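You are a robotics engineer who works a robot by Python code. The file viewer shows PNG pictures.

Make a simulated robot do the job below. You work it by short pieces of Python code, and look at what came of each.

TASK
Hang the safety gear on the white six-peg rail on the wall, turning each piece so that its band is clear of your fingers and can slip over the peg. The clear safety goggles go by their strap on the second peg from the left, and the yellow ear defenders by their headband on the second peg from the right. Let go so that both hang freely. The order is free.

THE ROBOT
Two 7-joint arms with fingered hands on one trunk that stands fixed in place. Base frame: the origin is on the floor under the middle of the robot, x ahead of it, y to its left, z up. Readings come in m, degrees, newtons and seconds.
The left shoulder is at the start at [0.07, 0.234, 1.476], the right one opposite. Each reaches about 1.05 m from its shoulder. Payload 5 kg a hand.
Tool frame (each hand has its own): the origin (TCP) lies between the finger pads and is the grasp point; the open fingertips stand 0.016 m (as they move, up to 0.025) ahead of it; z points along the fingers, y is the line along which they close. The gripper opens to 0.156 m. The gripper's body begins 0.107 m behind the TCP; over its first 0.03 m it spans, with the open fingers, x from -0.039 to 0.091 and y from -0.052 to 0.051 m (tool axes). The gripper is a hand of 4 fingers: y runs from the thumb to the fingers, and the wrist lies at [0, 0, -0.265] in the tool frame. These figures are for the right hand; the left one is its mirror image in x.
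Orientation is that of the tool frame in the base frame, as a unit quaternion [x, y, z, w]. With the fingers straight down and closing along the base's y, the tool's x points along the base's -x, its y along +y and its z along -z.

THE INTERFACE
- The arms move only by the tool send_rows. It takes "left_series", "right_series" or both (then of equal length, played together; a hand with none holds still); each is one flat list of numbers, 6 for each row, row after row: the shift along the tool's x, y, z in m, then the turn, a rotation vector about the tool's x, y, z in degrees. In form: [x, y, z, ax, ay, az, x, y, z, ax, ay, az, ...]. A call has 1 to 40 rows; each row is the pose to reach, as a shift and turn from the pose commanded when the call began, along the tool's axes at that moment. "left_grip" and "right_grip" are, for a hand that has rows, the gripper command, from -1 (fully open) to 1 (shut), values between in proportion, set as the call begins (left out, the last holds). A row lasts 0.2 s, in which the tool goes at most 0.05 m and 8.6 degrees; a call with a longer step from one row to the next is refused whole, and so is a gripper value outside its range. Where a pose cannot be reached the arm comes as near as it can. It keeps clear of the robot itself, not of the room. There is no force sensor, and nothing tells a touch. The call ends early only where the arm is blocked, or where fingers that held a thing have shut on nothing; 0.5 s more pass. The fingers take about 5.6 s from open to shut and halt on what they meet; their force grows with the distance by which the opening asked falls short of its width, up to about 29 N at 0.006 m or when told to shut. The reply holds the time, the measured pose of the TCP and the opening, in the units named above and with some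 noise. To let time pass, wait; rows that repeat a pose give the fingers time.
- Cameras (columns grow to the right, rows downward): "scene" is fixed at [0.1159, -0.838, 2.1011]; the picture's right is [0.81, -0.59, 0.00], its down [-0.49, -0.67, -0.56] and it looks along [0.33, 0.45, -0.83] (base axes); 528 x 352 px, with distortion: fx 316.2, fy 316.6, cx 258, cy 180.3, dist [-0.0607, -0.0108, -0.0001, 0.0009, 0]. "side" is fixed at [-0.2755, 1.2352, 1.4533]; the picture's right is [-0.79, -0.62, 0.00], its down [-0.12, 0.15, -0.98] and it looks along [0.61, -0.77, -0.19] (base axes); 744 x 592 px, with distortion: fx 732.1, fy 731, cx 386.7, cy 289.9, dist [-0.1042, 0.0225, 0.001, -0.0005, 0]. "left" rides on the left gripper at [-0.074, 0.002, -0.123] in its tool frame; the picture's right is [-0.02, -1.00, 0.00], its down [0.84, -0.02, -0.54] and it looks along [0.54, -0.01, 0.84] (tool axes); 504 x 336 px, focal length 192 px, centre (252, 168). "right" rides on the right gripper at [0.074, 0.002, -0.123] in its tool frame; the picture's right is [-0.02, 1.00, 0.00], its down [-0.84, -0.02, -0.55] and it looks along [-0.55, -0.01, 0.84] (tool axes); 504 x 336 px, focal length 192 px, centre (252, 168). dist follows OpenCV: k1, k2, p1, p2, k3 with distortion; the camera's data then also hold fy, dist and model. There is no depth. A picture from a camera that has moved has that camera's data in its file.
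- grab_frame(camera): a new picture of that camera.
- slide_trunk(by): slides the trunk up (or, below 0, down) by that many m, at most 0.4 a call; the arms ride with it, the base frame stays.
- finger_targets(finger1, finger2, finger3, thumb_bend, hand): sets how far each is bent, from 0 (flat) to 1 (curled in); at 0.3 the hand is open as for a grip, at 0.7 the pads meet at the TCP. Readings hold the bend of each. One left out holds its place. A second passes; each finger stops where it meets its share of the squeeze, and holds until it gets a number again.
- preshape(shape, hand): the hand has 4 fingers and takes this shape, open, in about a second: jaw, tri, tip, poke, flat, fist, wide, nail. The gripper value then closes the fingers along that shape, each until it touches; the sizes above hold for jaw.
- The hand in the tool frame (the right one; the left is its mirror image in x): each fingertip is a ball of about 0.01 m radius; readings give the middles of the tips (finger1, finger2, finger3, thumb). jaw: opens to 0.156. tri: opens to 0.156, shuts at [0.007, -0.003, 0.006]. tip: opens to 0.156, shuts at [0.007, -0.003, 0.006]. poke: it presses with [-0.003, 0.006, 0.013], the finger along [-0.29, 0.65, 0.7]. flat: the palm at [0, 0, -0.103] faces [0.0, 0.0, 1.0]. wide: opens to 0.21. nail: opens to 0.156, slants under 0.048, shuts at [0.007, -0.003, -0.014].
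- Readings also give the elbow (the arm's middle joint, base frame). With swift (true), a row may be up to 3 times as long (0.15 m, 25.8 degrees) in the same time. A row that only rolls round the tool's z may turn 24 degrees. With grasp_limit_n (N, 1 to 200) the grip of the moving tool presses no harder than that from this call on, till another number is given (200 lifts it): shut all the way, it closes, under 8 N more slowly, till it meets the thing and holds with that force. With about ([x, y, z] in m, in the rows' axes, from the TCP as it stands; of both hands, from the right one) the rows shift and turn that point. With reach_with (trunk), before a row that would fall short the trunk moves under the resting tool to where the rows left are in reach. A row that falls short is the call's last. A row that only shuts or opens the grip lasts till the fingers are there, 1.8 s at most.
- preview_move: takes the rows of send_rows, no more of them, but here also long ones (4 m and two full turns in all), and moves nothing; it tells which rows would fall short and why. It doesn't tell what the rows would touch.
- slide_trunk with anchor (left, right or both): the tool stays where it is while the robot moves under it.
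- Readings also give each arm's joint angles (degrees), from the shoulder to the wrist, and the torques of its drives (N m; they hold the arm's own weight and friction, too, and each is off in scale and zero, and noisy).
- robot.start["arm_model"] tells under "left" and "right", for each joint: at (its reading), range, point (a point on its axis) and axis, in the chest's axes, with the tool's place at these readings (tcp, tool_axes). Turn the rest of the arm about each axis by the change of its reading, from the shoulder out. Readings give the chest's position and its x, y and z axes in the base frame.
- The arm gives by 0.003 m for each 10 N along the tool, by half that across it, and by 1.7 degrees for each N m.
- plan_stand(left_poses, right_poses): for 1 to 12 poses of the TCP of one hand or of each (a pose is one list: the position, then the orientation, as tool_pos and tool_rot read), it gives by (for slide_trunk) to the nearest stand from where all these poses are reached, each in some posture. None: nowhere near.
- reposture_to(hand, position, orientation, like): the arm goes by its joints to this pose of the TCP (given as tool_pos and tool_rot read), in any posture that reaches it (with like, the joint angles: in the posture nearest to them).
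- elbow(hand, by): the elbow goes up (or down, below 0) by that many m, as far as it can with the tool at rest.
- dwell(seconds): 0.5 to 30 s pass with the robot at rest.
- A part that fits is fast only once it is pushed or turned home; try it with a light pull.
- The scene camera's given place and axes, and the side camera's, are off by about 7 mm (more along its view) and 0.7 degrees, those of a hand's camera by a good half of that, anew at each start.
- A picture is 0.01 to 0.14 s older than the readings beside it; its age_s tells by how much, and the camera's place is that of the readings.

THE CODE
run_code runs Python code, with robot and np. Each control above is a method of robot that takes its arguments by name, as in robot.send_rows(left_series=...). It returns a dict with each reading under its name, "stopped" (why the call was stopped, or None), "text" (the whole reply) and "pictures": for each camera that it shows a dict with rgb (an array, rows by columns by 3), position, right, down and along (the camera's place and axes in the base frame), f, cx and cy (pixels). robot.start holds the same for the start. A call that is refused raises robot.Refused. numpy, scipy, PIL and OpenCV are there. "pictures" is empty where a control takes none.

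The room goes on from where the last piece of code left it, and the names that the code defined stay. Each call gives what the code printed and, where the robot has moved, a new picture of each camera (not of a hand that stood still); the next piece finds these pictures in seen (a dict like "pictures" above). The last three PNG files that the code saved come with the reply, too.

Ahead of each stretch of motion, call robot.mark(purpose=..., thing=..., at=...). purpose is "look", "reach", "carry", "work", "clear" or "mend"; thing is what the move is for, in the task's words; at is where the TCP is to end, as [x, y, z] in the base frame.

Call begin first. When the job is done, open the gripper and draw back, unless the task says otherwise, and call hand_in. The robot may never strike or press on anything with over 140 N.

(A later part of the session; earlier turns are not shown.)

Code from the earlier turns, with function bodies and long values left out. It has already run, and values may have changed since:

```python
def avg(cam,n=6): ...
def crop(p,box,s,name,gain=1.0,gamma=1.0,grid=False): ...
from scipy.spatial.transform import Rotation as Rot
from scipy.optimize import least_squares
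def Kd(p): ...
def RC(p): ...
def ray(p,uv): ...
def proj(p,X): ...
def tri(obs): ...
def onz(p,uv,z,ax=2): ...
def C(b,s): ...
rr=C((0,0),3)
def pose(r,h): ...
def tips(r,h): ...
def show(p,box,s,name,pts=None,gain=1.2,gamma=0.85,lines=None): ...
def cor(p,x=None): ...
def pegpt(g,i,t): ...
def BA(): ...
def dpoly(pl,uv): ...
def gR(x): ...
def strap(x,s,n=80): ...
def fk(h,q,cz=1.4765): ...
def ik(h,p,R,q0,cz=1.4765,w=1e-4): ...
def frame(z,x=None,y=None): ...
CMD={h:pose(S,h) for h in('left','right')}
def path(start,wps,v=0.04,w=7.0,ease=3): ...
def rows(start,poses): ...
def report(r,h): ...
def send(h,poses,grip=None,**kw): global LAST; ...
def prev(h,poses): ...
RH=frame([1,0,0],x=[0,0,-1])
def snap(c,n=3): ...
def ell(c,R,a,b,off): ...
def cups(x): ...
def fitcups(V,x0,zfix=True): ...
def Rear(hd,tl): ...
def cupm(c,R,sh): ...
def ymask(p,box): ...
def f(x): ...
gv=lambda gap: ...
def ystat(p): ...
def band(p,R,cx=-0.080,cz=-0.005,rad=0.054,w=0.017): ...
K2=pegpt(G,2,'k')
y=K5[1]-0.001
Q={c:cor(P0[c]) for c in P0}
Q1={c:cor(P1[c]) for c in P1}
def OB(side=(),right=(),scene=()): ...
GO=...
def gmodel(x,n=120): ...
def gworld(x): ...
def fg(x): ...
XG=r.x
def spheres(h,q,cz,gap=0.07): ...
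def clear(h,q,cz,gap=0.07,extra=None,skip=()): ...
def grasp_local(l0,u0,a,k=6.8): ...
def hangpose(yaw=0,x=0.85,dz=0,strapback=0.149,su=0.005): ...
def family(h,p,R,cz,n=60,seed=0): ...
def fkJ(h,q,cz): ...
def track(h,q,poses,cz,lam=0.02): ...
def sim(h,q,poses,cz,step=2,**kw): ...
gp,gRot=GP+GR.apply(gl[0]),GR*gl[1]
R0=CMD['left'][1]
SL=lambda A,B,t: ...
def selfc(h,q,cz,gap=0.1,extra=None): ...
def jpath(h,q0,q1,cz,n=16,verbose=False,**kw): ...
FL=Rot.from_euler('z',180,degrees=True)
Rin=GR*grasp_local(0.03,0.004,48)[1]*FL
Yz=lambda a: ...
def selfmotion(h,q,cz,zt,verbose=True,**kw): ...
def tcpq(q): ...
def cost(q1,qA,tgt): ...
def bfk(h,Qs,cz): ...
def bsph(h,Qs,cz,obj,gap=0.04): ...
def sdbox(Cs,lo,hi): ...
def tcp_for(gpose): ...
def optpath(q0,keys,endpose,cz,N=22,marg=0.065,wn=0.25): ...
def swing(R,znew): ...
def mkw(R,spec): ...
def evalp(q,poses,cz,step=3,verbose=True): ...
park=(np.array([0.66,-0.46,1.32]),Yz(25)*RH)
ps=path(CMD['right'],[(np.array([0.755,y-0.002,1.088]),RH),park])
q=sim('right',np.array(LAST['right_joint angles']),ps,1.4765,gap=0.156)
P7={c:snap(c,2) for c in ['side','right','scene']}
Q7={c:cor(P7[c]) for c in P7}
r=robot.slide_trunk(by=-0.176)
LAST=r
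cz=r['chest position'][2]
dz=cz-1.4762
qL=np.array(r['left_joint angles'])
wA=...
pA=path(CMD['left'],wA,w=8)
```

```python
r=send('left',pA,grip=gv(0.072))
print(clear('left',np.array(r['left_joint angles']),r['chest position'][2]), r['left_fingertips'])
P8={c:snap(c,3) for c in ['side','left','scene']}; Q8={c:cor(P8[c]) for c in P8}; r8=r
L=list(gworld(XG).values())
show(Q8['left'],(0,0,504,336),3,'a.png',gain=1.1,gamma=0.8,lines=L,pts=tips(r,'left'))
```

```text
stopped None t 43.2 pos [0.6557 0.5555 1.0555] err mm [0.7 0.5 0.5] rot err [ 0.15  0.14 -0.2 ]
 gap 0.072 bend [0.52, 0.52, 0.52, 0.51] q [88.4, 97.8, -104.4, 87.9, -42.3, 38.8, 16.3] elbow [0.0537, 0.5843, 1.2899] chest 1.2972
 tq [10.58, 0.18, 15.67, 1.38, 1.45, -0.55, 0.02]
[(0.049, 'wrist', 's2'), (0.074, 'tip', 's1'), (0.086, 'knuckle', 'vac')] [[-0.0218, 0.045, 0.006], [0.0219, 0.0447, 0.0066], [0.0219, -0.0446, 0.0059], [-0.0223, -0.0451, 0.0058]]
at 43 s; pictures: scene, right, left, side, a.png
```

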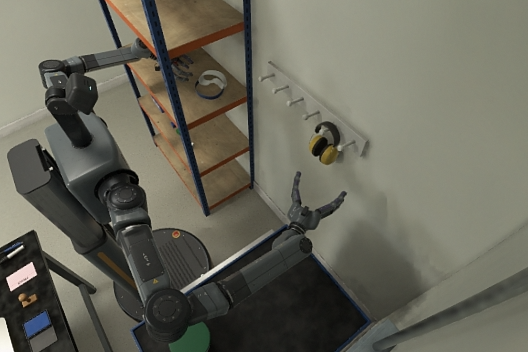

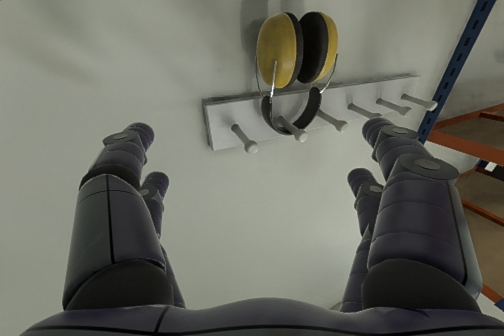

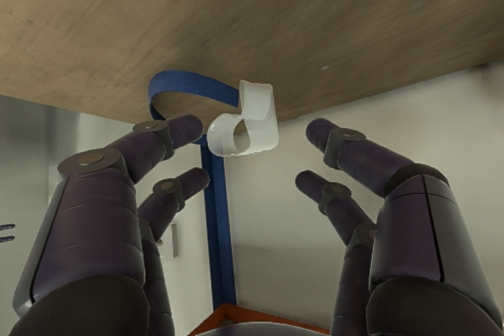

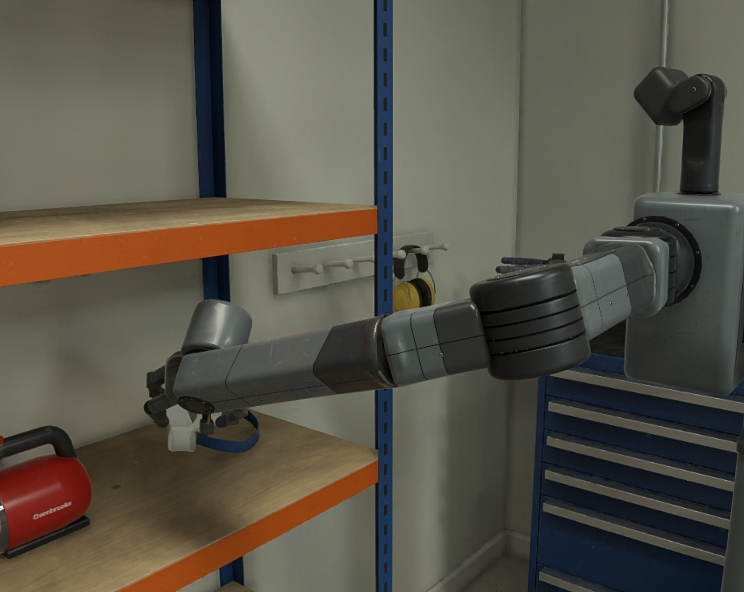

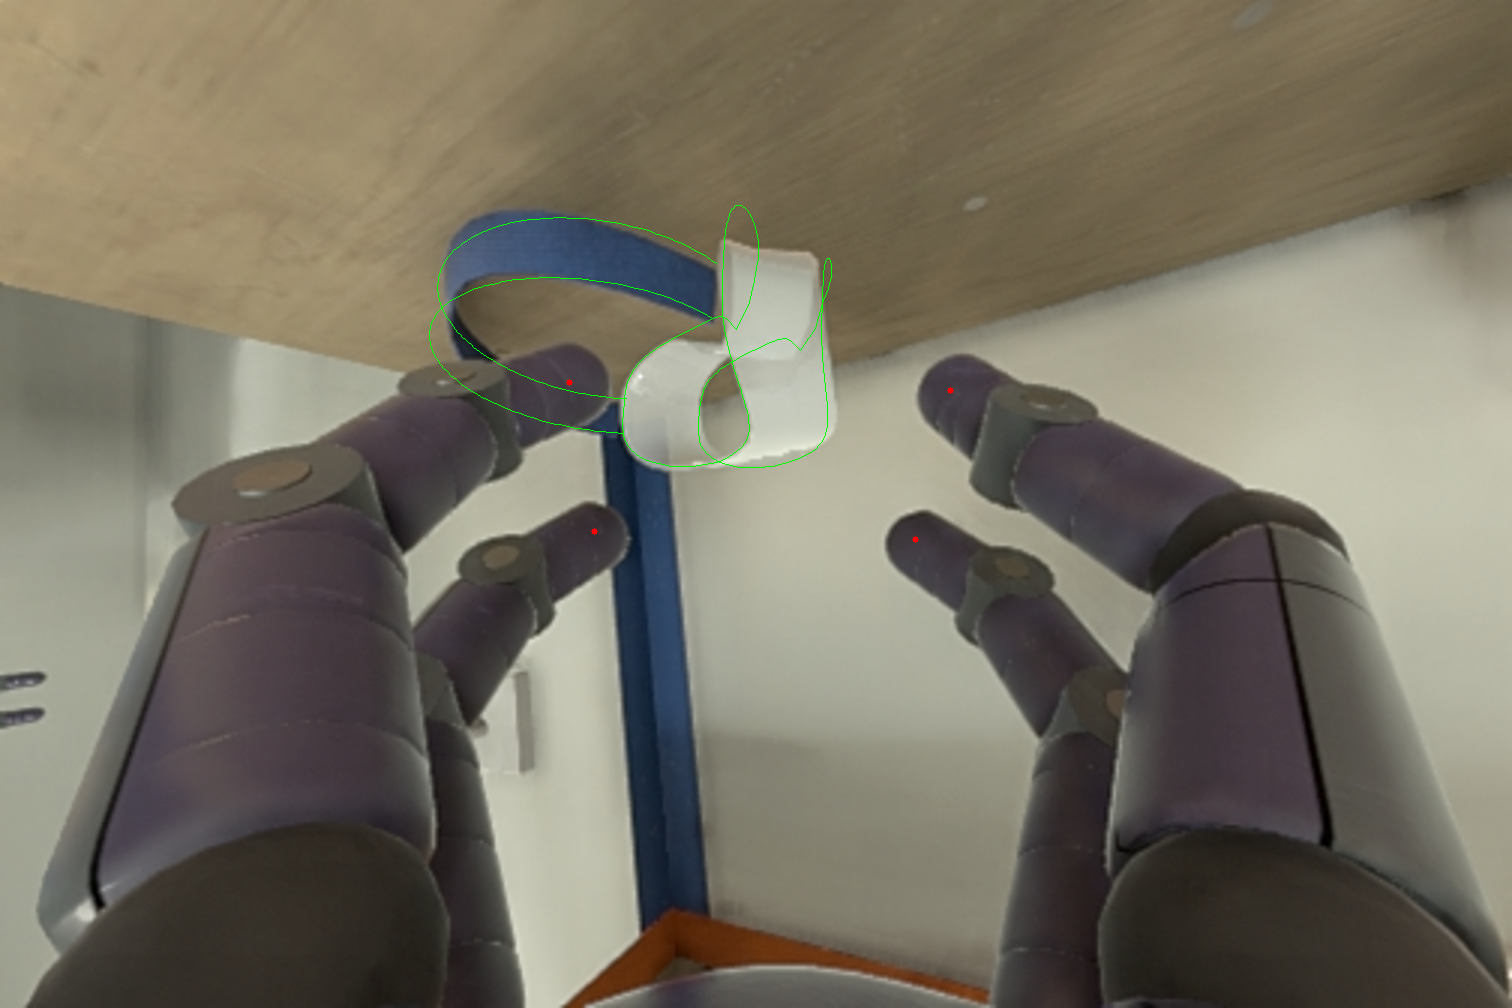

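```python
show(Q8['left'],(140,60,290,165),9,'a.png',gain=1.1,gamma=1.0)
show(Q['side'],(158,388,232,458),14,'b.png',gain=2.6,gamma=1.6)
```

```text
at 43 s; pictures: a.png, b.png
```

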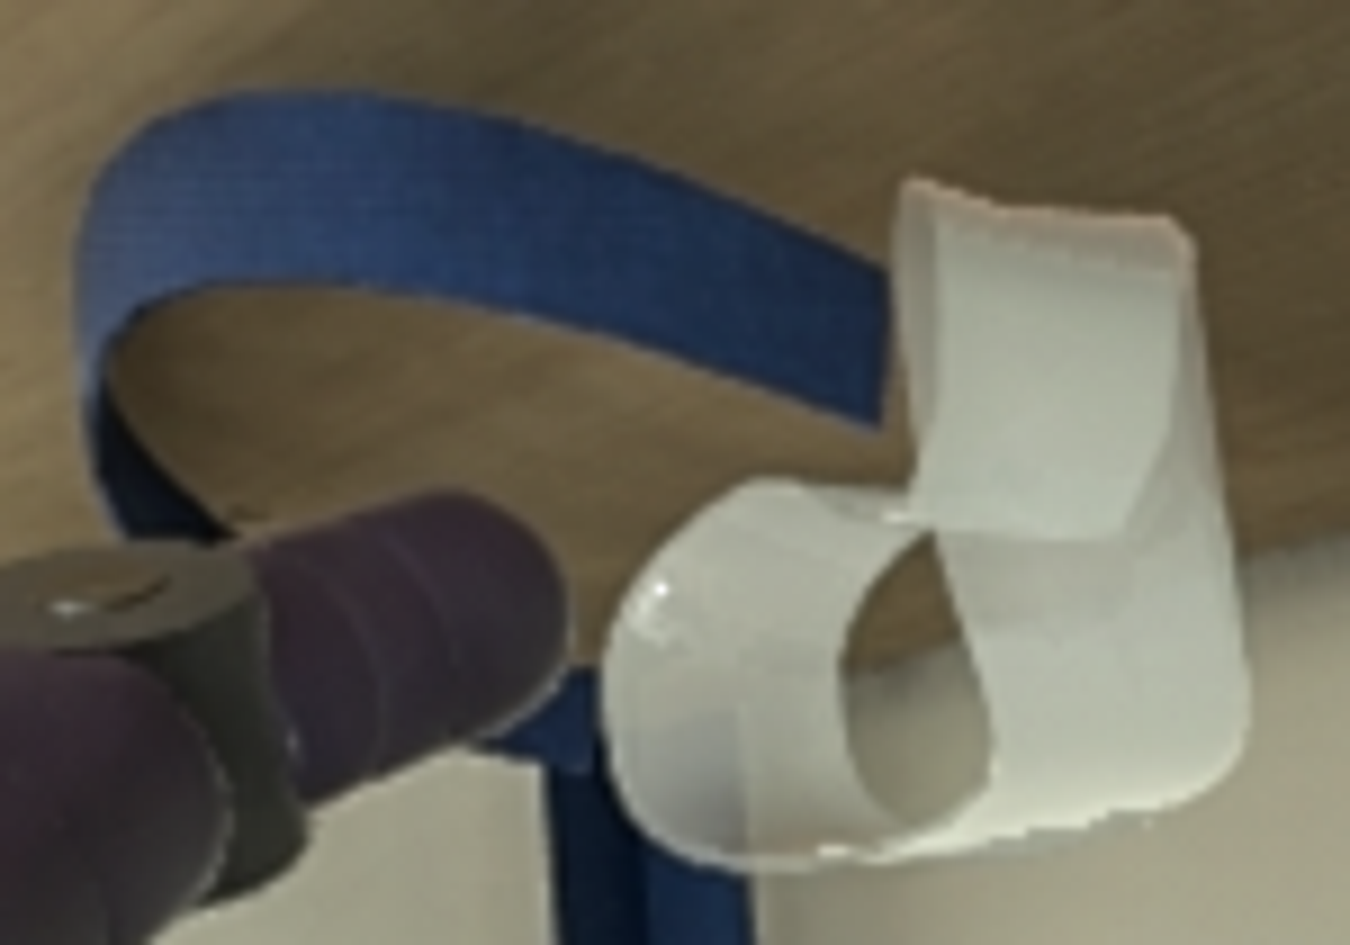

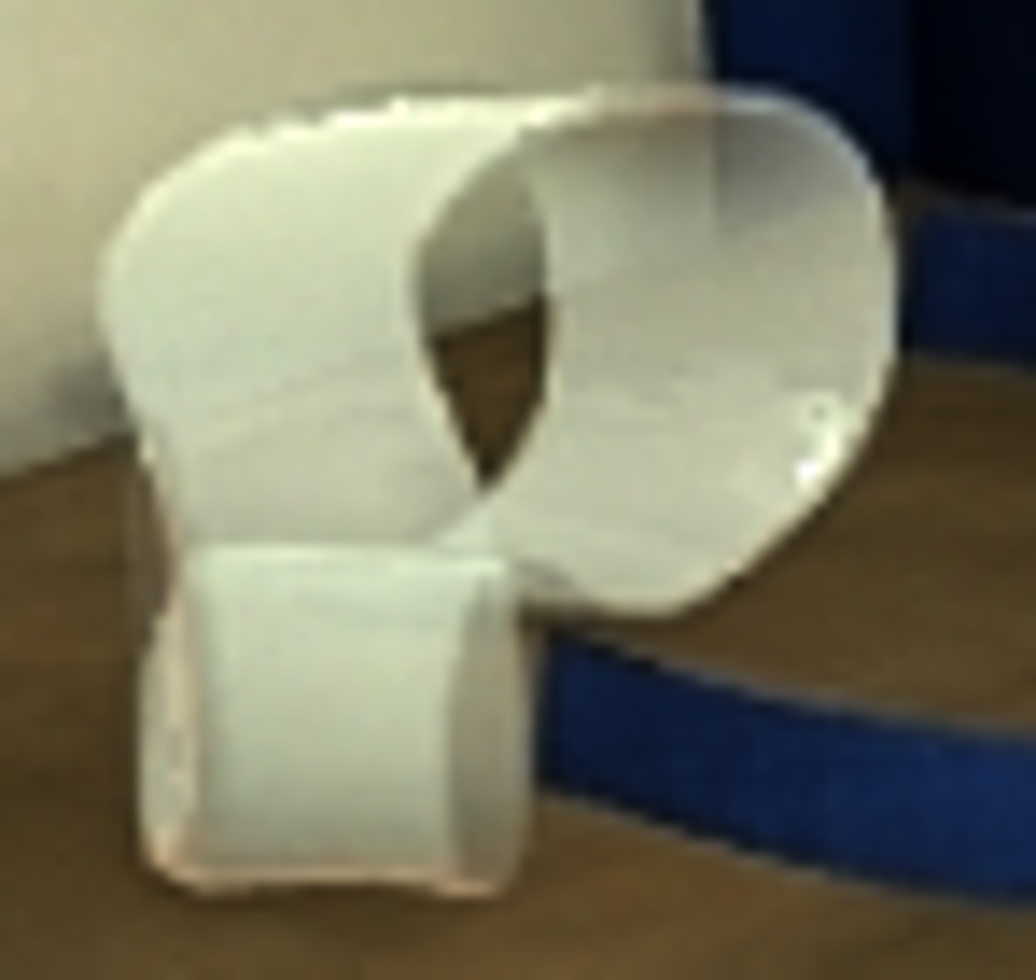

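```python
gl8=C((140,60),9)
ADD={'st':[(870,427),(700,365),(500,305),(300,282),(170,295),(110,350),(95,460),(125,530),(480,745),(580,768)],
'sb':[(880,268),(700,180),(500,115),(300,90),(170,115),(90,200),(80,330),(150,460),(225,530),(580,668)],
'fr':[(910,182),(935,250),(935,400),(915,480),(950,590),(990,720),(975,800),(880,855),(740,868),(650,820),(605,700),(640,580),(755,482),(897,270)],
'ff':[(1180,225),(1175,330),(1165,420),(1230,520),(1248,700),(1200,785),(900,560),(840,670),(870,790),(1050,825)]}
for k,v in ADD.items(): GO[k]=GO[k]+[(Q8['left'],gl8(*u)) for u in v]
GO['fr']+=OB([],[(500,550),(580,480),(640,385)],[(450,505),(510,465),(570,458),(640,490)]); GO['ff']+=OB([],[(530,660),(585,590),(640,505)],[(530,395),(580,365),(640,360)])
def gmodel(x,n=160):
    th=np.linspace(0,2*np.pi,n); e=abs(x[10]); c,s=np.cos(th),np.sin(th); rr_=(np.abs(c)**e+np.abs(s)**e)**(-1/e)
    l=x[6]*c*rr_; u=x[7]*s*rr_
    u=u+(u<0)*x[18]*np.exp(-(l/x[19])**2)
    t=np.linspace(-1.95,1.95,n); sx=x[11]-x[12]*np.cos(t); su=x[17]+x[20]*(sx-x[11])
    return {'ff':np.c_[x[8]/2-x[9]*l*l,l,u],'fr':np.c_[-x[8]/2-x[15]*l*l,l*x[16],u*x[16]],
     'st':np.c_[sx,x[13]*np.sin(t),x[14]/2+su],'sb':np.c_[sx,x[13]*np.sin(t),-x[14]/2+su]}
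best=None
for hd0,pt0 in((34,-0.05),(39,-0.02)):
    r=least_squares(fg,[0.78,0.497,0.981,np.radians(hd0),pt0,0,0.075,0.036,0.036,6,3,-0.075,0.07,0.079,0.021,6,1.03,0,0.022,0.018,0.05],loss='soft_l1',x_scale=[.01]*3+[.1]*3+[.01,.01,.01,1,1,.01,.01,.01,.01,1,.1,.01,.01,.01,.1],max_nfev=60)
    print(r.cost,r.x,np.degrees(r.x[3:6]))
    if best is None or r.cost<best.cost: best=r
XG=best.x
L=list(gworld(XG).values()); print('lowest',[v[:,2].min() for v in L],'highest',[v[:,2].max() for v in L])
show(Q1['scene'],(185,60,235,110),14,'a.png',gain=1.4,lines=L)
show(Q8['left'],(140,60,290,165),7,'b.png',gain=1.1,gamma=1.0,lines=L)
show(Q['side'],(155,385,270,465),8,'c.png',gain=1.6,gamma=1,lines=L)
```

```text
26.446999132231156 [ 0.7805  0.4935  0.9828  0.603   0.0049 -0.0022  0.0725  0.038   0.0413  5.3471  2.9169 -0.0755  0.0637  0.0814  0.0208  6.0995  1.0739 -0.0041
  0.0269  0.0297  0.324 ] [34.551   0.2828 -0.1278]
26.446999140114066 [ 0.7805  0.4935  0.9828  0.603   0.0049 -0.0022  0.0725  0.038   0.0413  5.3471  2.9169 -0.0755  0.0637  0.0814  0.0208  6.0995  1.0739 -0.0041
  0.0269  0.0297  0.324 ] [34.551   0.2827 -0.1278]
lowest [np.float64(0.9509344447356758), np.float64(0.9487949593212088), np.float64(0.969191742764519), np.float64(0.9483567304666836)] highest [np.float64(1.0207240075928896), np.float64(1.0237361722789193), np.float64(0.997189324654418), np.float64(0.9763543123565825)]
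at 43 s; pictures: a.png, b.png, c.png
```

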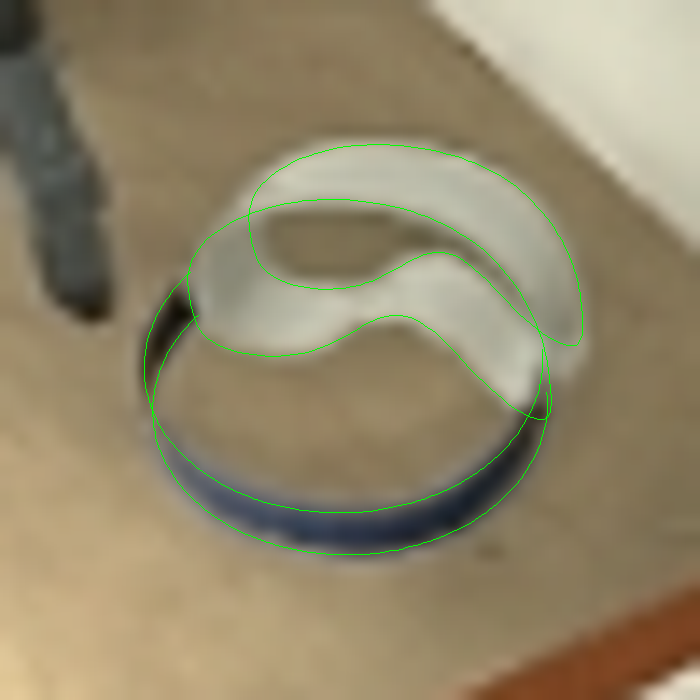

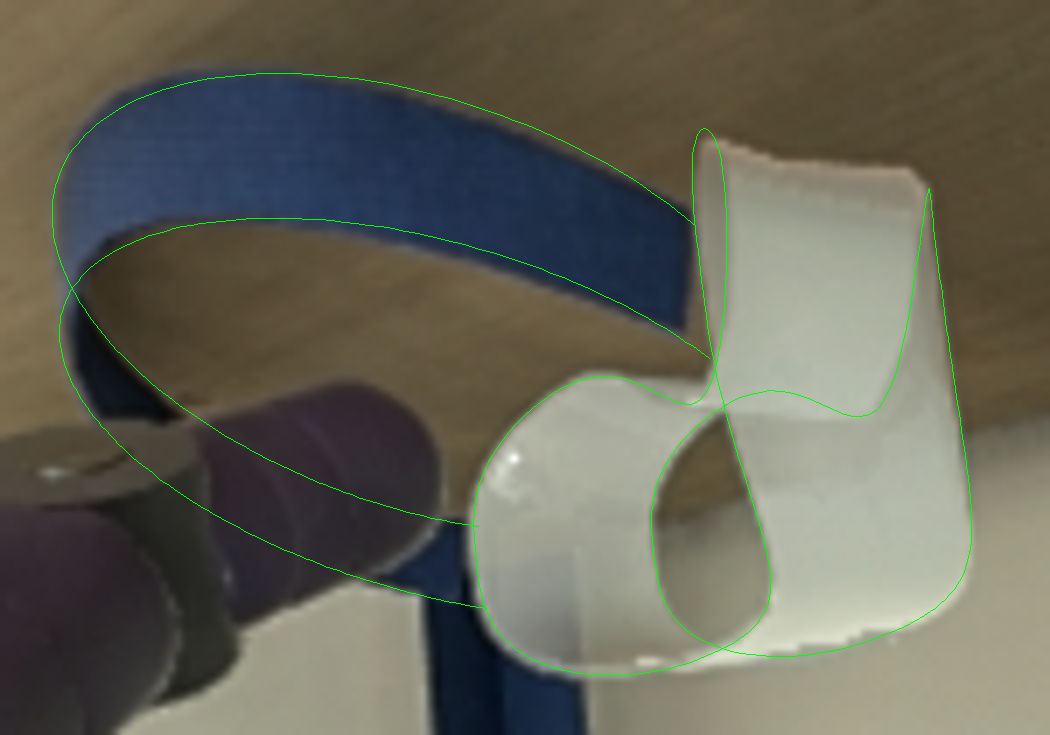

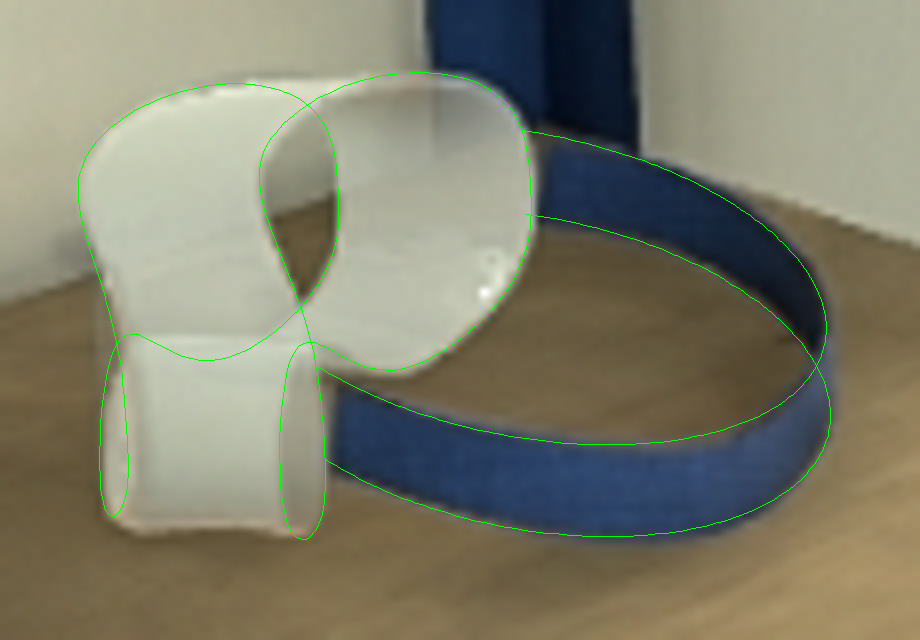

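```python
GP=XG[:3].copy(); GR=Rot.from_euler('z',XG[3])
gl=grasp_local(0.022,0.003,38,k=5.7); gl=(gl[0]+[0.001,0,0],gl[1]); TG=(gl[0],gl[1]*FL)
gp,gRot=tcp_for((GP,GR)); print(gp,gRot.as_matrix())
GM=np.concatenate([v[::8] for v in gmodel(XG).values()]); OBJ=TG[1].inv().apply(GM-TG[0])
ps=path(CMD['left'],[(gp-0.065*gRot.apply([0,0,1]),gRot),(gp,gRot)],v=0.025,w=5,ease=2)
GW=np.concatenate(list(gworld(XG).values())); ft=np.array(r8['left_fingertips'])
dmin=[round(float(min(np.linalg.norm(GW-t,axis=1).min() for t in p+R.apply(ft)))-0.01,3) for p,R in ps]; print(dmin)
cz=r8['chest position'][2]
q=sim('left',np.array(r8['left_joint angles']),ps,cz)
if min(dmin)>0.006:
    robot.mark(purpose='reach',thing='clear safety goggles',at=[float(x) for x in gp])
    r9=send('left',ps)
    P9={c:snap(c,2) for c in ['left','scene']}; Q9={c:cor(P9[c]) for c in P9}
    show(Q9['left'],(0,0,504,336),3,'a.png',gain=1.1,gamma=0.8,lines=list(gworld(XG).values()),pts=tips(r9,'left'))
```

```text
[0.7622 0.5119 0.9905] [[ 0.5914 -0.6609  0.462 ]
 [-0.5208 -0.7505 -0.4069]
 [ 0.6157  0.     -0.788 ]]
[0.046, 0.039, 0.033, 0.021, 0.007, 0.013, 0.017, 0.021]
0 [0.66 0.55 1.05] [  88   95 -103   85  -44   41   18] 0.0 el [0.07 0.59 1.29] [(0.045, 'wrist', 's2'), (0.074, 'tip', 's1')]
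2 [0.7  0.55 1.05] [  89   84 -102   72  -48   54   22] 0.0 el [0.14 0.58 1.29] [(0.024, 'wrist', 's2'), (0.072, 'wrist', 'vac')]
4 [0.74 0.54 1.04] [  89   73 -102   60  -48   60   21] 0.0 el [0.2  0.56 1.29] [(0.026, 'wrist', 's2'), (0.05, 'wrist', 'vac')]
6 [0.76 0.52 1.  ] [  85   69 -103   57  -45   56   20] 0.0 el [0.22 0.55 1.28] [(0.027, 'tip', 's1'), (0.032, 'wrist', 'vac')]
7 [0.76 0.51 0.99] [  84   69 -103   57  -44   55   19] 0.0 el [0.23 0.55 1.27] [(0.017, 'tip', 's1'), (0.031, 'wrist', 'vac')]
stopped None t 45.3 pos [0.7613 0.5117 0.9914] err mm [-0.8792 -0.2137  0.8645] rot err [ 0.27 -0.02 -0.02]
 gap 0.072 bend [0.52, 0.52, 0.52, 0.51] q [85.9, 68.7, -105.7, 57.4, -43.1, 54.5, 18.7] elbow [0.2272, 0.5482, 1.2816] chest 1.3004
 tq [22.23, 0.87, 13.08, 0.17, 1.65, -0.27, 0.07]
at 45 s; pictures: scene, left, side, a.png
```

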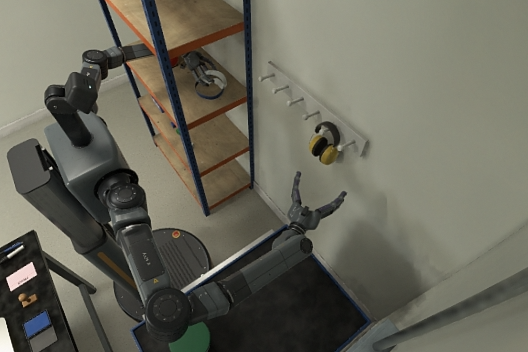

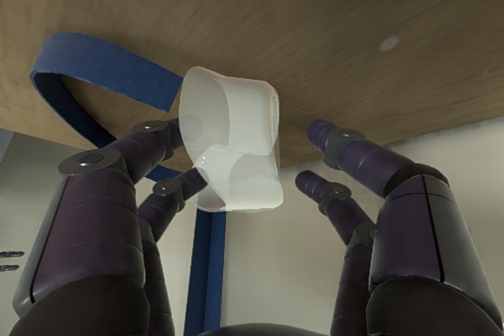

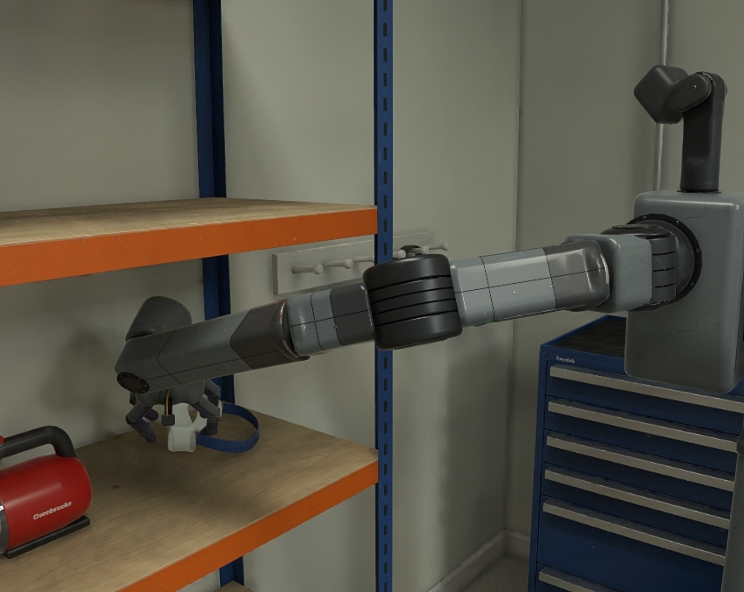

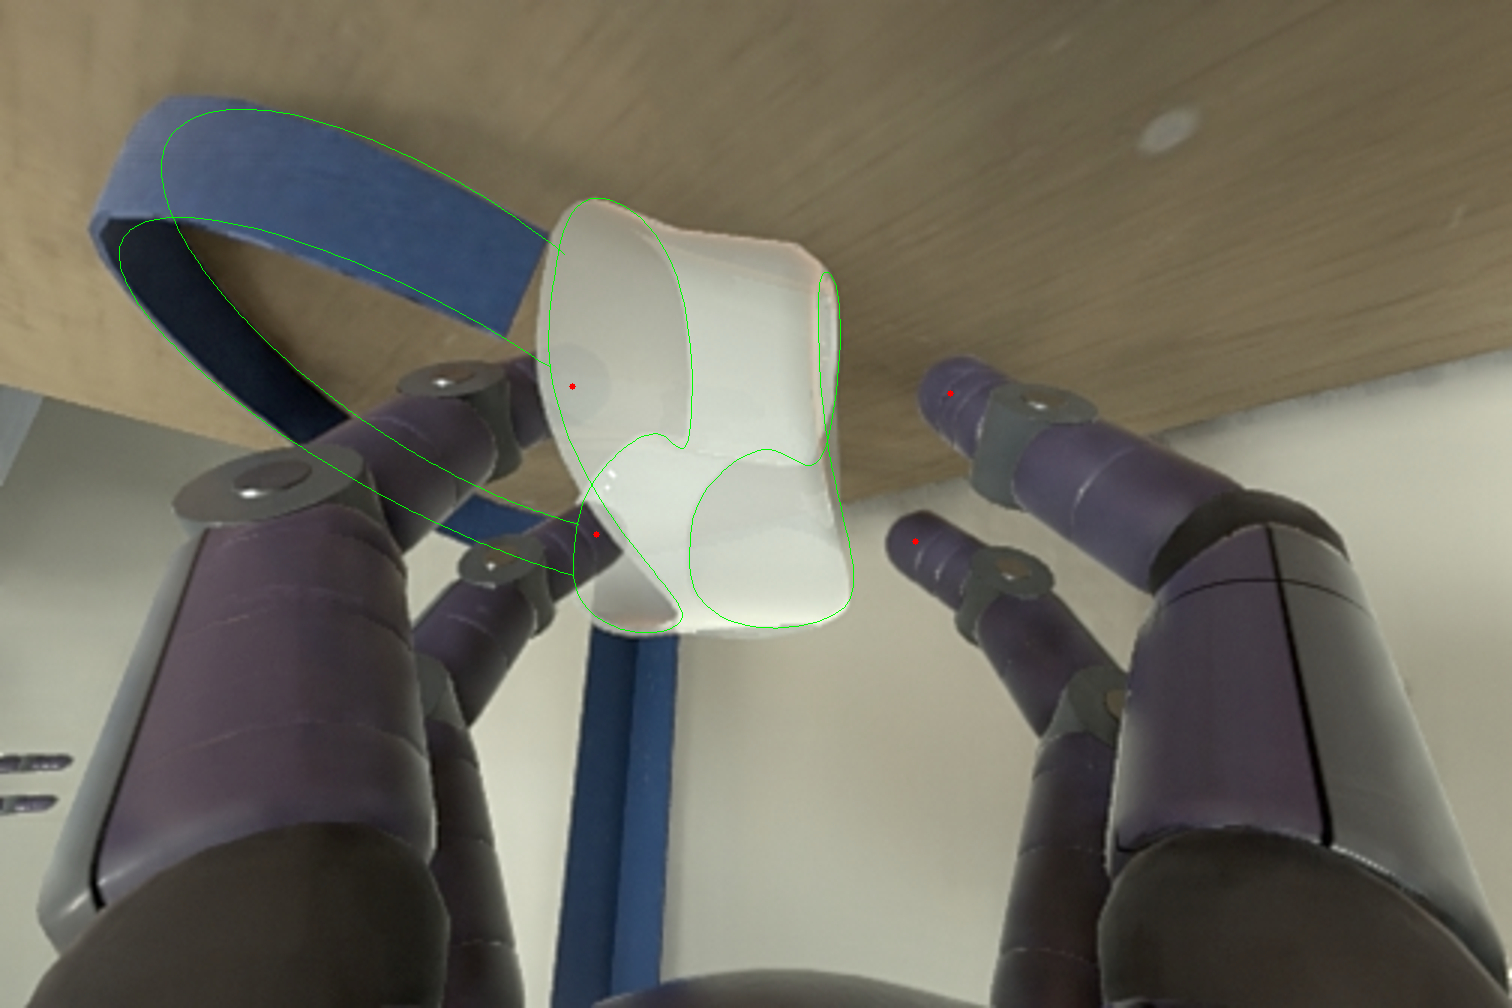

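```python
r=send('left',[CMD['left']],grip=gv(0.034)); print(r['left_fingertips'])
pa=snap('left',1)
show(cor(pa),(0,0,400,260),3,'a.png',gain=1.1,gamma=0.8,lines=list(gworld(XG).values()),pts=tips(r,'left'))
```

```text
stopped None t 46.7 pos [0.761  0.5128 0.9929] err mm [-1.1792  0.8863  2.3645] rot err [ 0.07  0.18 -0.01]
 gap 0.0409 bend [0.6, 0.61, 0.61, 0.6] q [85.9, 68.6, -105.7, 57.2, -42.9, 54.8, 18.7] elbow [0.2249, 0.5501, 1.2823] chest 1.3004
 tq [20.77, 0.77, 12.64, -0.57, 1.5, -0.14, -0.05]
[[-0.0225, 0.0296, 0.0065], [0.0212, 0.0274, 0.0045], [0.0216, -0.0282, 0.0052], [-0.0217, -0.0276, 0.0048]]
at 47 s; pictures: scene, left, side, a.png
```

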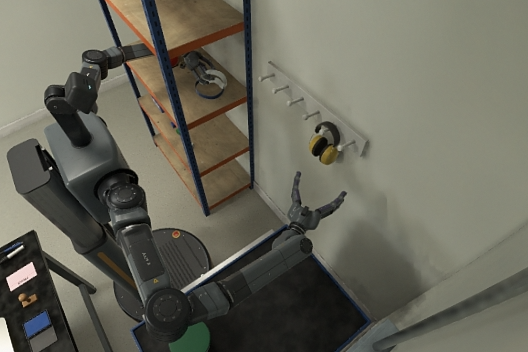

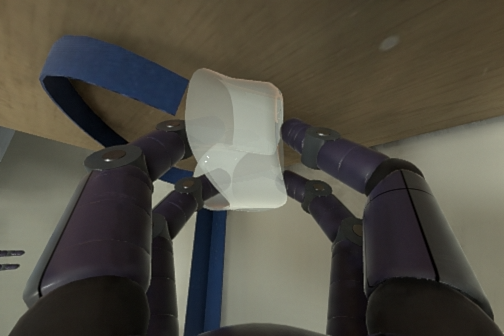

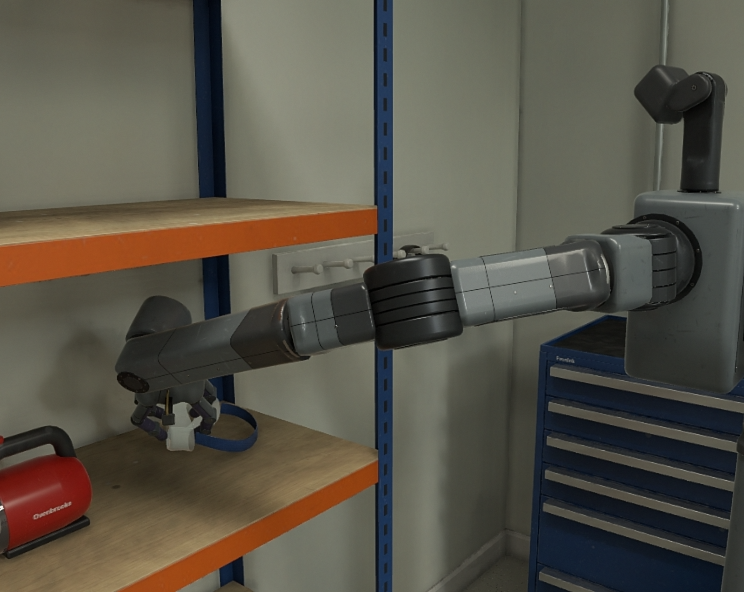

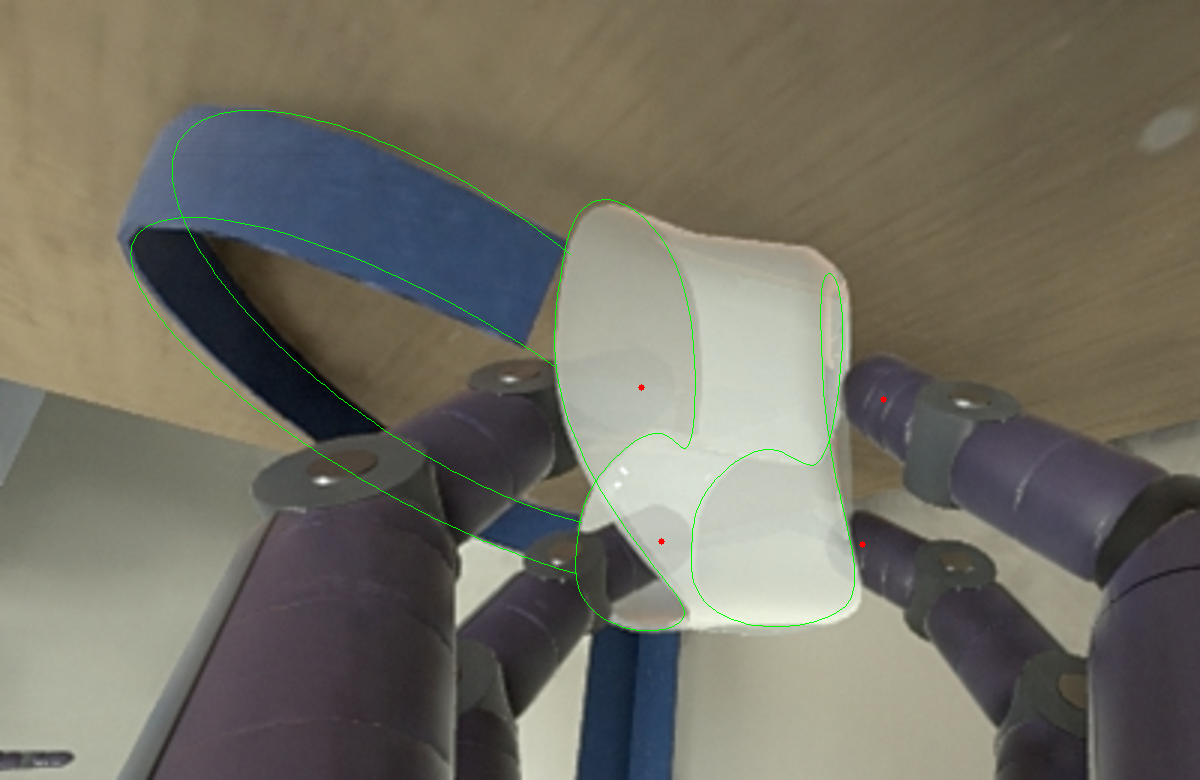

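```python
robot.mark(purpose='carry',thing='clear safety goggles',at=[0.83,-0.02,1.08])
r10=send('left',path(CMD['left'],[(gp+[0,0,0.024],gRot)],v=0.012,ease=2)); print(r10['left_fingertips'])
pb=snap('left',1)
show(cor(pb),(0,0,400,260),3,'a.png',gain=1.1,gamma=0.8)
cz=r10['chest position'][2]; qA=np.array(r10['left_joint angles'])
for zt in(1.19,1.15):
    qB=selfmotion('left',qA,cz,zt,gap=0.04,verbose=False,skip=[('tip','s1')])
    W=mkw(gRot,[([0.58,0.545,1.018],gRot.apply([0,0,1]),0),([0.35,0.54,1.015],[0.42,-0.60,-0.68],-12),([0.31,0.29,1.0],[0.15,-0.90,-0.40],-40),([0.40,0.04,1.05],[0.35,-0.93,-0.05],-35)])
    pO=path(CMD['left'],W,w=8); Qs,*_=evalp(qB,pO,cz); print(min(clear('left',q,cz,0.04,skip=[('tip','s1')])[0] for q in Qs))
```

```text
stopped None t 47.8 pos [0.7623 0.5139 1.016 ] err mm [0.1208 1.9863 1.4645] rot err [ 0.37 -0.05  0.01]
 gap 0.0409 bend [0.6, 0.61, 0.61, 0.6] q [88.2, 69.3, -105.2, 57.9, -45.2, 56.4, 20.8] elbow [0.2259, 0.5522, 1.2896] chest 1.3004
 tq [22.12, -0.43, 13.54, -0.49, 1.79, -0.21, 0.13]
[[-0.0225, 0.0296, 0.0065], [0.0212, 0.0274, 0.0045], [0.0216, -0.0282, 0.0052], [-0.0217, -0.0276, 0.0048]]
   self-motion done 47 [ 46.  60. -32.  55. -84.  72.  28.] [0.23 0.53 1.19] (0.044, 'wrist', 'vac')
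0 [0.75 0.52 1.01] [ 43  62 -31  57 -82  72  28] 0.0 el [0.21 0.54 1.19] wr [0.63 0.62 1.22] {'post': 0.182, 's1': 0.025, 's2': 0.053, 'pegs': 0.328} 0.302
3 [0.65 0.54 1.02] [ 12  85 -21  76 -58  60  24] 0.0 el [0.11 0.58 1.26] wr [0.53 0.65 1.23] {'post': 0.118, 's1': 0.028, 's2': 0.05, 'pegs': 0.374} 0.337
6 [0.53 0.54 1.02] [ 21 114 -58  98 -18  44   0] 0.0 el [0.04 0.57 1.42] wr [0.41 0.66 1.23] {'post': 0.069, 's1': 0.029, 's2': 0.058, 'pegs': 0.435} 0.32
9 [0.42 0.54 1.02] [ 33 126 -79 108  -8  49 -13] 0.0 el [-0.02  0.54  1.46] wr [0.3  0.68 1.21] {'post': 0.078, 's1': 0.035, 's2': 0.136, 'pegs': 0.504} 0.294
12 [0.33 0.51 1.01] [ 33 129 -89 110  -3  61 -12] 0.0 el [-0.04  0.53  1.47] wr [0.24 0.69 1.18] {'post': 0.11, 's1': 0.077, 's2': 0.209, 'pegs': 0.541} 0.27
15 [0.32 0.4  1.  ] [ 26 127 -86 120  -2  63   4] 0.0 el [-0.01  0.53  1.47] wr [0.26 0.62 1.15] {'post': 0.061, 's1': 0.094, 's2': 0.214, 'pegs': 0.495} 0.182
18 [0.31 0.28 1.  ] [ 22 122 -83 129   0  58  18] 0.0 el [0.01 0.55 1.45] wr [0.27 0.52 1.1 ] {'post': 0.072, 's1': 0.096, 's2': 0.236, 'pegs': 0.451} 0.129
21 [0.33 0.17 1.01] [ 21 112 -82 137   9  48  27] 0.0 el [0.04 0.57 1.4 ] wr [0.28 0.42 1.07] {'post': 0.083, 's1': 0.112, 's2': 0.255, 'pegs': 0.394} 0.138
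24 [0.38 0.07 1.04] [  57   96 -114  141   17   32   35] 0.004 el [0.06 0.59 1.29] wr [0.3  0.32 1.06] {'post': 0.09, 's1': 0.122, 's2': 0.255, 'pegs': 0.322} 0.126
26 [0.4  0.04 1.05] [  91   90 -145  141   29   29   31] 0.015 el [0.09 0.59 1.27] wr [0.32 0.3  1.05] {'post': 0.078, 's1': 0.119, 's2': 0.251, 'pegs': 0.292} 0.135
min {'post': 0.06, 's1': 0.025, 's2': 0.05, 'pegs': 0.292} 0.118
(0.04, 'wrist', 'vac')
   self-motion done 63 [  39.   51.  -10.   55. -102.   81.   27.] [0.24 0.5  1.15] (0.044, 'wrist', 'vac')
0 [0.75 0.52 1.01] [  37   52   -8   58 -101   81   28] 0.0 el [0.23 0.51 1.14] wr [0.63 0.62 1.22] {'post': 0.182, 's1': 0.025, 's2': 0.053, 'pegs': 0.328} 0.279
3 [0.65 0.54 1.02] [  8  61  10  75 -90  79  30] 0.0 el [0.12 0.54 1.14] wr [0.53 0.65 1.23] {'post': 0.118, 's1': 0.028, 's2': 0.05, 'pegs': 0.374} 0.3
6 [0.53 0.54 1.02] [-21  54  40  91 -90  85  29] 0.0 el [0.02 0.53 1.11] wr [0.41 0.66 1.23] {'post': 0.069, 's1': 0.029, 's2': 0.058, 'pegs': 0.435} 0.284
9 [0.42 0.54 1.02] [-33  40  57 100 -87  95  28] 0.0 el [-0.05  0.48  1.08] wr [0.3  0.68 1.21] {'post': 0.078, 's1': 0.035, 's2': 0.136, 'pegs': 0.504} 0.238
12 [0.33 0.51 1.01] [-39  33  61 101 -79 105  35] 0.0 el [-0.09  0.45  1.07] wr [0.24 0.69 1.18] {'post': 0.11, 's1': 0.077, 's2': 0.209, 'pegs': 0.541} 0.203
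15 [0.32 0.4  1.  ] [-41  28  52 110 -74 105  56] 0.0 el [-0.11  0.42  1.06] wr [0.26 0.62 1.15] {'post': 0.061, 's1': 0.094, 's2': 0.214, 'pegs': 0.495} 0.179
18 [0.31 0.28 1.  ] [-43  23  40 119 -72 100  75] 0.0 el [-0.13  0.39  1.05] wr [0.27 0.52 1.1 ] {'post': 0.072, 's1': 0.096, 's2': 0.236, 'pegs': 0.451} 0.129
21 [0.33 0.17 1.01] [-43  16  27 126 -74  89  92] 0.0 el [-0.14  0.35  1.04] wr [0.28 0.42 1.07] {'post': 0.083, 's1': 0.112, 's2': 0.255, 'pegs': 0.394} 0.11
24 [0.38 0.07 1.04] [-39  10  12 129 -80  75 108] 0.0 el [-0.12  0.3   1.01] wr [0.3  0.32 1.06] {'post': 0.093, 's1': 0.106, 's2': 0.254, 'pegs': 0.323} 0.078
26 [0.4  0.04 1.05] [-37   8   7 130 -84  70 114] 0.0 el [-0.11  0.29  1.  ] wr [0.31 0.29 1.06] {'post': 0.089, 's1': 0.098, 's2': 0.25, 'pegs': 0.296} 0.068
min {'post': 0.06, 's1': 0.025, 's2': 0.05, 'pegs': 0.296} 0.068
(0.04, 'wrist', 'vac')
at 48 s; pictures: scene, left, side, a.png
```

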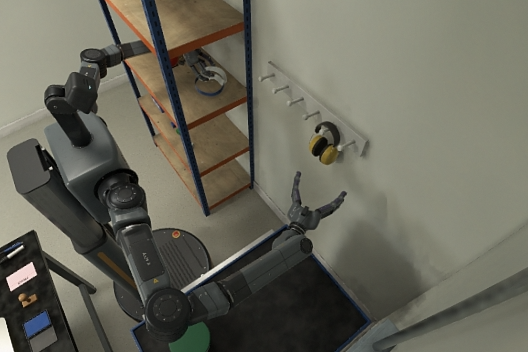

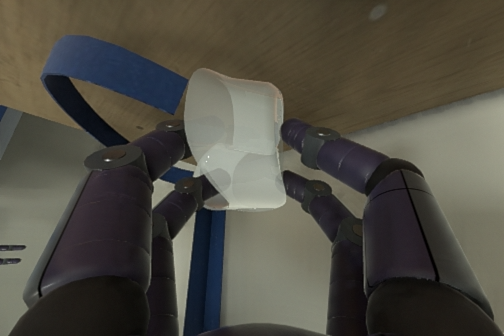

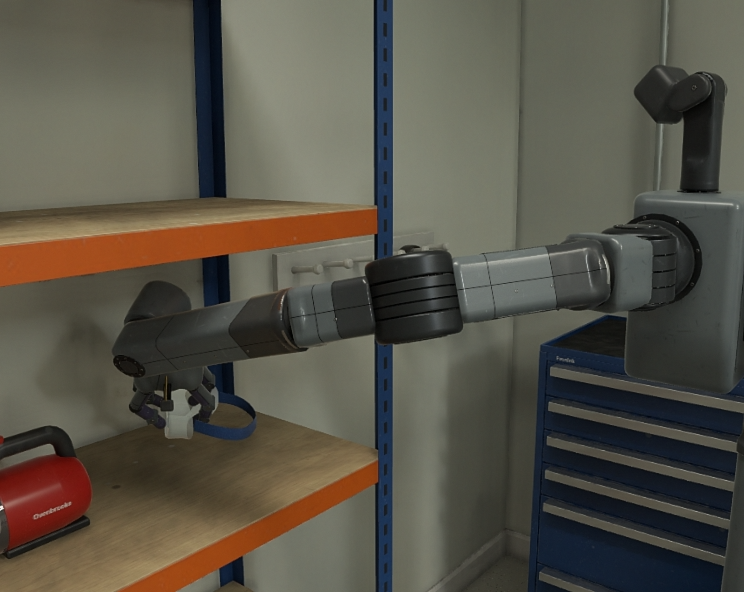

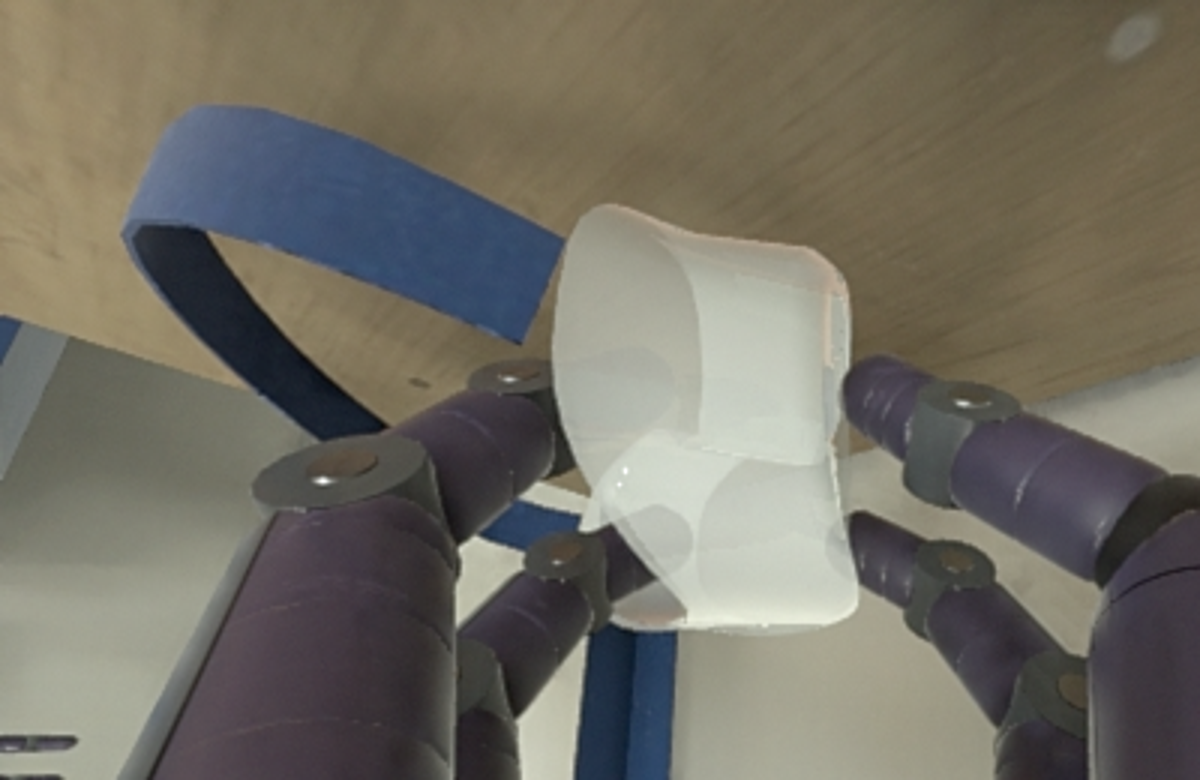

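```python
r11=robot.elbow(hand='left',by=-0.135); LAST=r11; report(r11,'left'); print(r11['text'][:200])
cz=r11['chest position'][2]; qB=np.array(r11['left_joint angles'])
SB=np.array([XG[11]-XG[12]+0.001,0,XG[17]-XG[20]*XG[12]]); print('strap back',SB)
def hangpose(yaw=0,x=0.85,dz=0,pitch=0):
    R=Rot.from_euler('z',yaw,degrees=True)*Rot.from_euler('y',-pitch,degrees=True)*Rot.from_matrix(np.array([[0,0,-1],[0,-1,0],[-1,0,0]]).T)
    return np.array([x,K2[1],1.212+dz])-R.apply(SB),R
for pt in(0,6,12):
    hp=hangpose(-5,0.85,0,pt); Wd=hp[0]+hp[1].apply(GM); print(pt,tcp_for(hp)[0],Wd.min(0),Wd.max(0))
preh=tcp_for(hangpose(-5,x=0.72,dz=0.03,pitch=8))
pO=path(CMD['left'],W,w=8); Qs,*_=evalp(qB,pO,cz,verbose=False); print(Qs[-1].round(0))
qe,e=ik('left',*preh,np.array([25,-5,-45,90,-65,-80,90.]),cz); print(qe.round(0),e)
for t in np.linspace(0,1,7):
    q=Qs[-1]+(qe-Qs[-1])*t; p,R,J=fk('left',q,cz); print('  ',q.round(0).astype(int),p.round(2),R.apply([0,0,1]).round(2),J[3].round(2),J[5].round(2),clear('left',q,cz,0.04,OBJ)[0],selfc('left',q,cz))
```

```text
stopped None t 51.0 pos [0.7623 0.5141 1.016 ] err mm [0.1208 2.1863 1.4645] rot err [ 0.23 -0.12 -0.01]
 gap 0.0406 bend [0.6, 0.61, 0.61, 0.6] q [40.9, 53.7, -16.0, 55.0, -96.5, 78.2, 27.8] elbow [0.2347, 0.5091, 1.1569] chest 1.3
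 tq [22.77, 16.85, 10.69, 9.79, 1.99, -0.47, 0.18]
clock: 51.0
left_tool_pos: [0.7623, 0.5141, 1.016]
left_tool_rot: [0.885, -0.335, 0.305, 0.113]
left_finger_gap: 0.0406
left_shape: jaw
left_bend: [0.6, 0.61, 0.61, 0.6]
left_fingertips: [[-0.0225, 0.
strap back [-0.1382  0.     -0.0247]
0 [ 0.8154 -0.024   1.0785] [ 0.7831 -0.0816  1.0532] [0.8636 0.0824 1.213 ]
6 [ 0.8295 -0.0253  1.0758] [ 0.7953 -0.0822  1.0475] [0.8763 0.0818 1.2141]
12 [ 0.8438 -0.0265  1.0747] [ 0.8075 -0.0828  1.0436] [0.8914 0.0812 1.2151]
[-38.  17.   4. 130. -78.  62. 112.]
[ 24.  -8. -52.  80. -73. -86.  94.] 5.4507666748954345e-05
   [-38  17   4 130 -78  62 112] [0.4  0.04 1.05] [ 0.35 -0.93 -0.05] [-0.11  0.34  1.02] [0.31 0.29 1.06] (0.093, 'wrist', 'post') 0.101
   [-28  13  -5 122 -77  37 109] [0.53 0.04 1.06] [ 0.66 -0.74  0.08] [-0.06  0.31  0.98] [0.35 0.24 1.04] (0.065, 'wrist', 'post') 0.087
   [-17   8 -14 113 -76  13 106] [0.63 0.04 1.06] [ 0.87 -0.48  0.12] [-0.    0.28  0.96] [0.4  0.17 1.03] (0.081, 'obj', 'pegs') 0.077
   [ -7   4 -24 105 -75 -12 103] [0.7  0.03 1.05] [ 0.97 -0.21  0.07] [0.06 0.25 0.95] [0.44 0.09 1.03] (0.036, 'obj', 'pegs') 0.065
   [  3   0 -33  97 -74 -37 100] [0.74 0.01 1.06] [ 1.    0.04 -0.  ] [0.12 0.22 0.95] [0.47 0.   1.06] (0.016, 'obj', 'pegs') 0.046
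   [ 14  -4 -42  89 -74 -61  97] [ 0.74 -0.01  1.07] [ 0.96  0.28 -0.05] [0.18 0.19 0.97] [ 0.48 -0.08  1.09] (0.016, 'obj', 'pegs') 0.027
   [ 24  -8 -52  80 -73 -86  94] [ 0.7  -0.03  1.11] [ 0.85  0.52 -0.04] [0.23 0.16 1.  ] [ 0.48 -0.16  1.12] (0.065, 'obj', 'pegs') 0.032
at 51 s; pictures: scene, side
```

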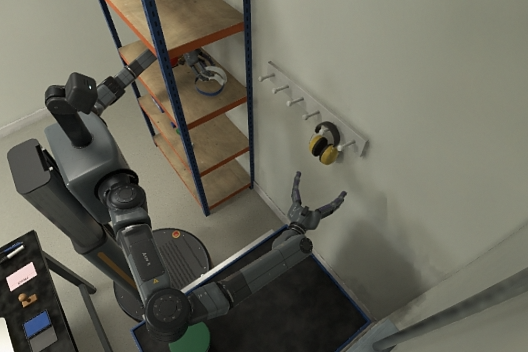

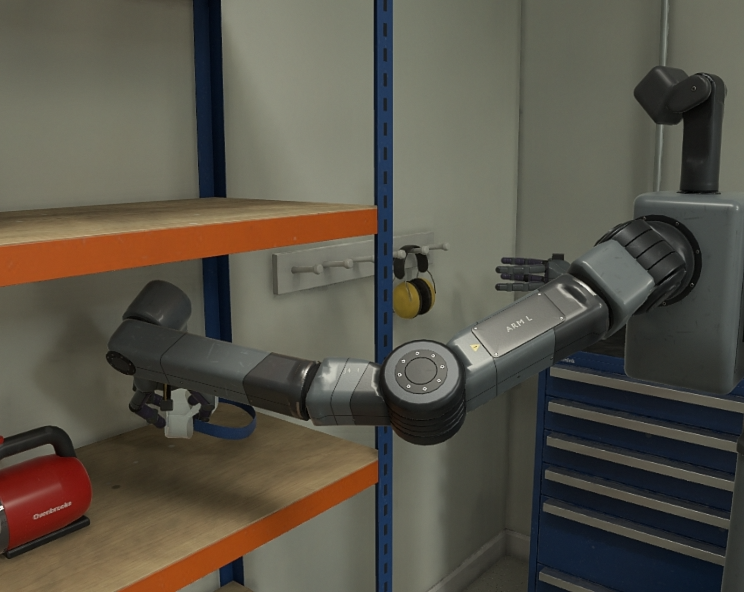

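```python
pv=prev('left',pO)
if 'every row is in reach' in pv['text']:
    r12=send('left',pO); print(r12['left_fingertips'])
```

```text
every row is in reach
left fingertips at the last pose, as now bent (base frame): [[0.392, 0.03, 1.086], [0.43, 0.046, 1.069], [0.412, 0.042, 1.017], [0.374, 0.027, 1.032]]
stopped None t 57.0 pos [0.3988 0.0399 1.0502] err mm [-1.2 -0.1  0.2] rot err [-0.15 -0.04  0.08]
 gap 0.0404 bend [0.6, 0.62, 0.61, 0.6] q [-38.4, 16.7, 4.5, 130.1, -78.0, 62.1, 111.8] elbow [-0.1145, 0.3349, 1.021] chest 1.3006
 tq [0.74, 1.55, 3.33, 14.86, 1.72, -0.09, -0.02]
[[-0.0227, 0.0294, 0.0061], [0.0212, 0.0274, 0.0045], [0.0216, -0.0282, 0.0052], [-0.0216, -0.0282, 0.0042]]
at 57 s; pictures: scene, right, left, side
```

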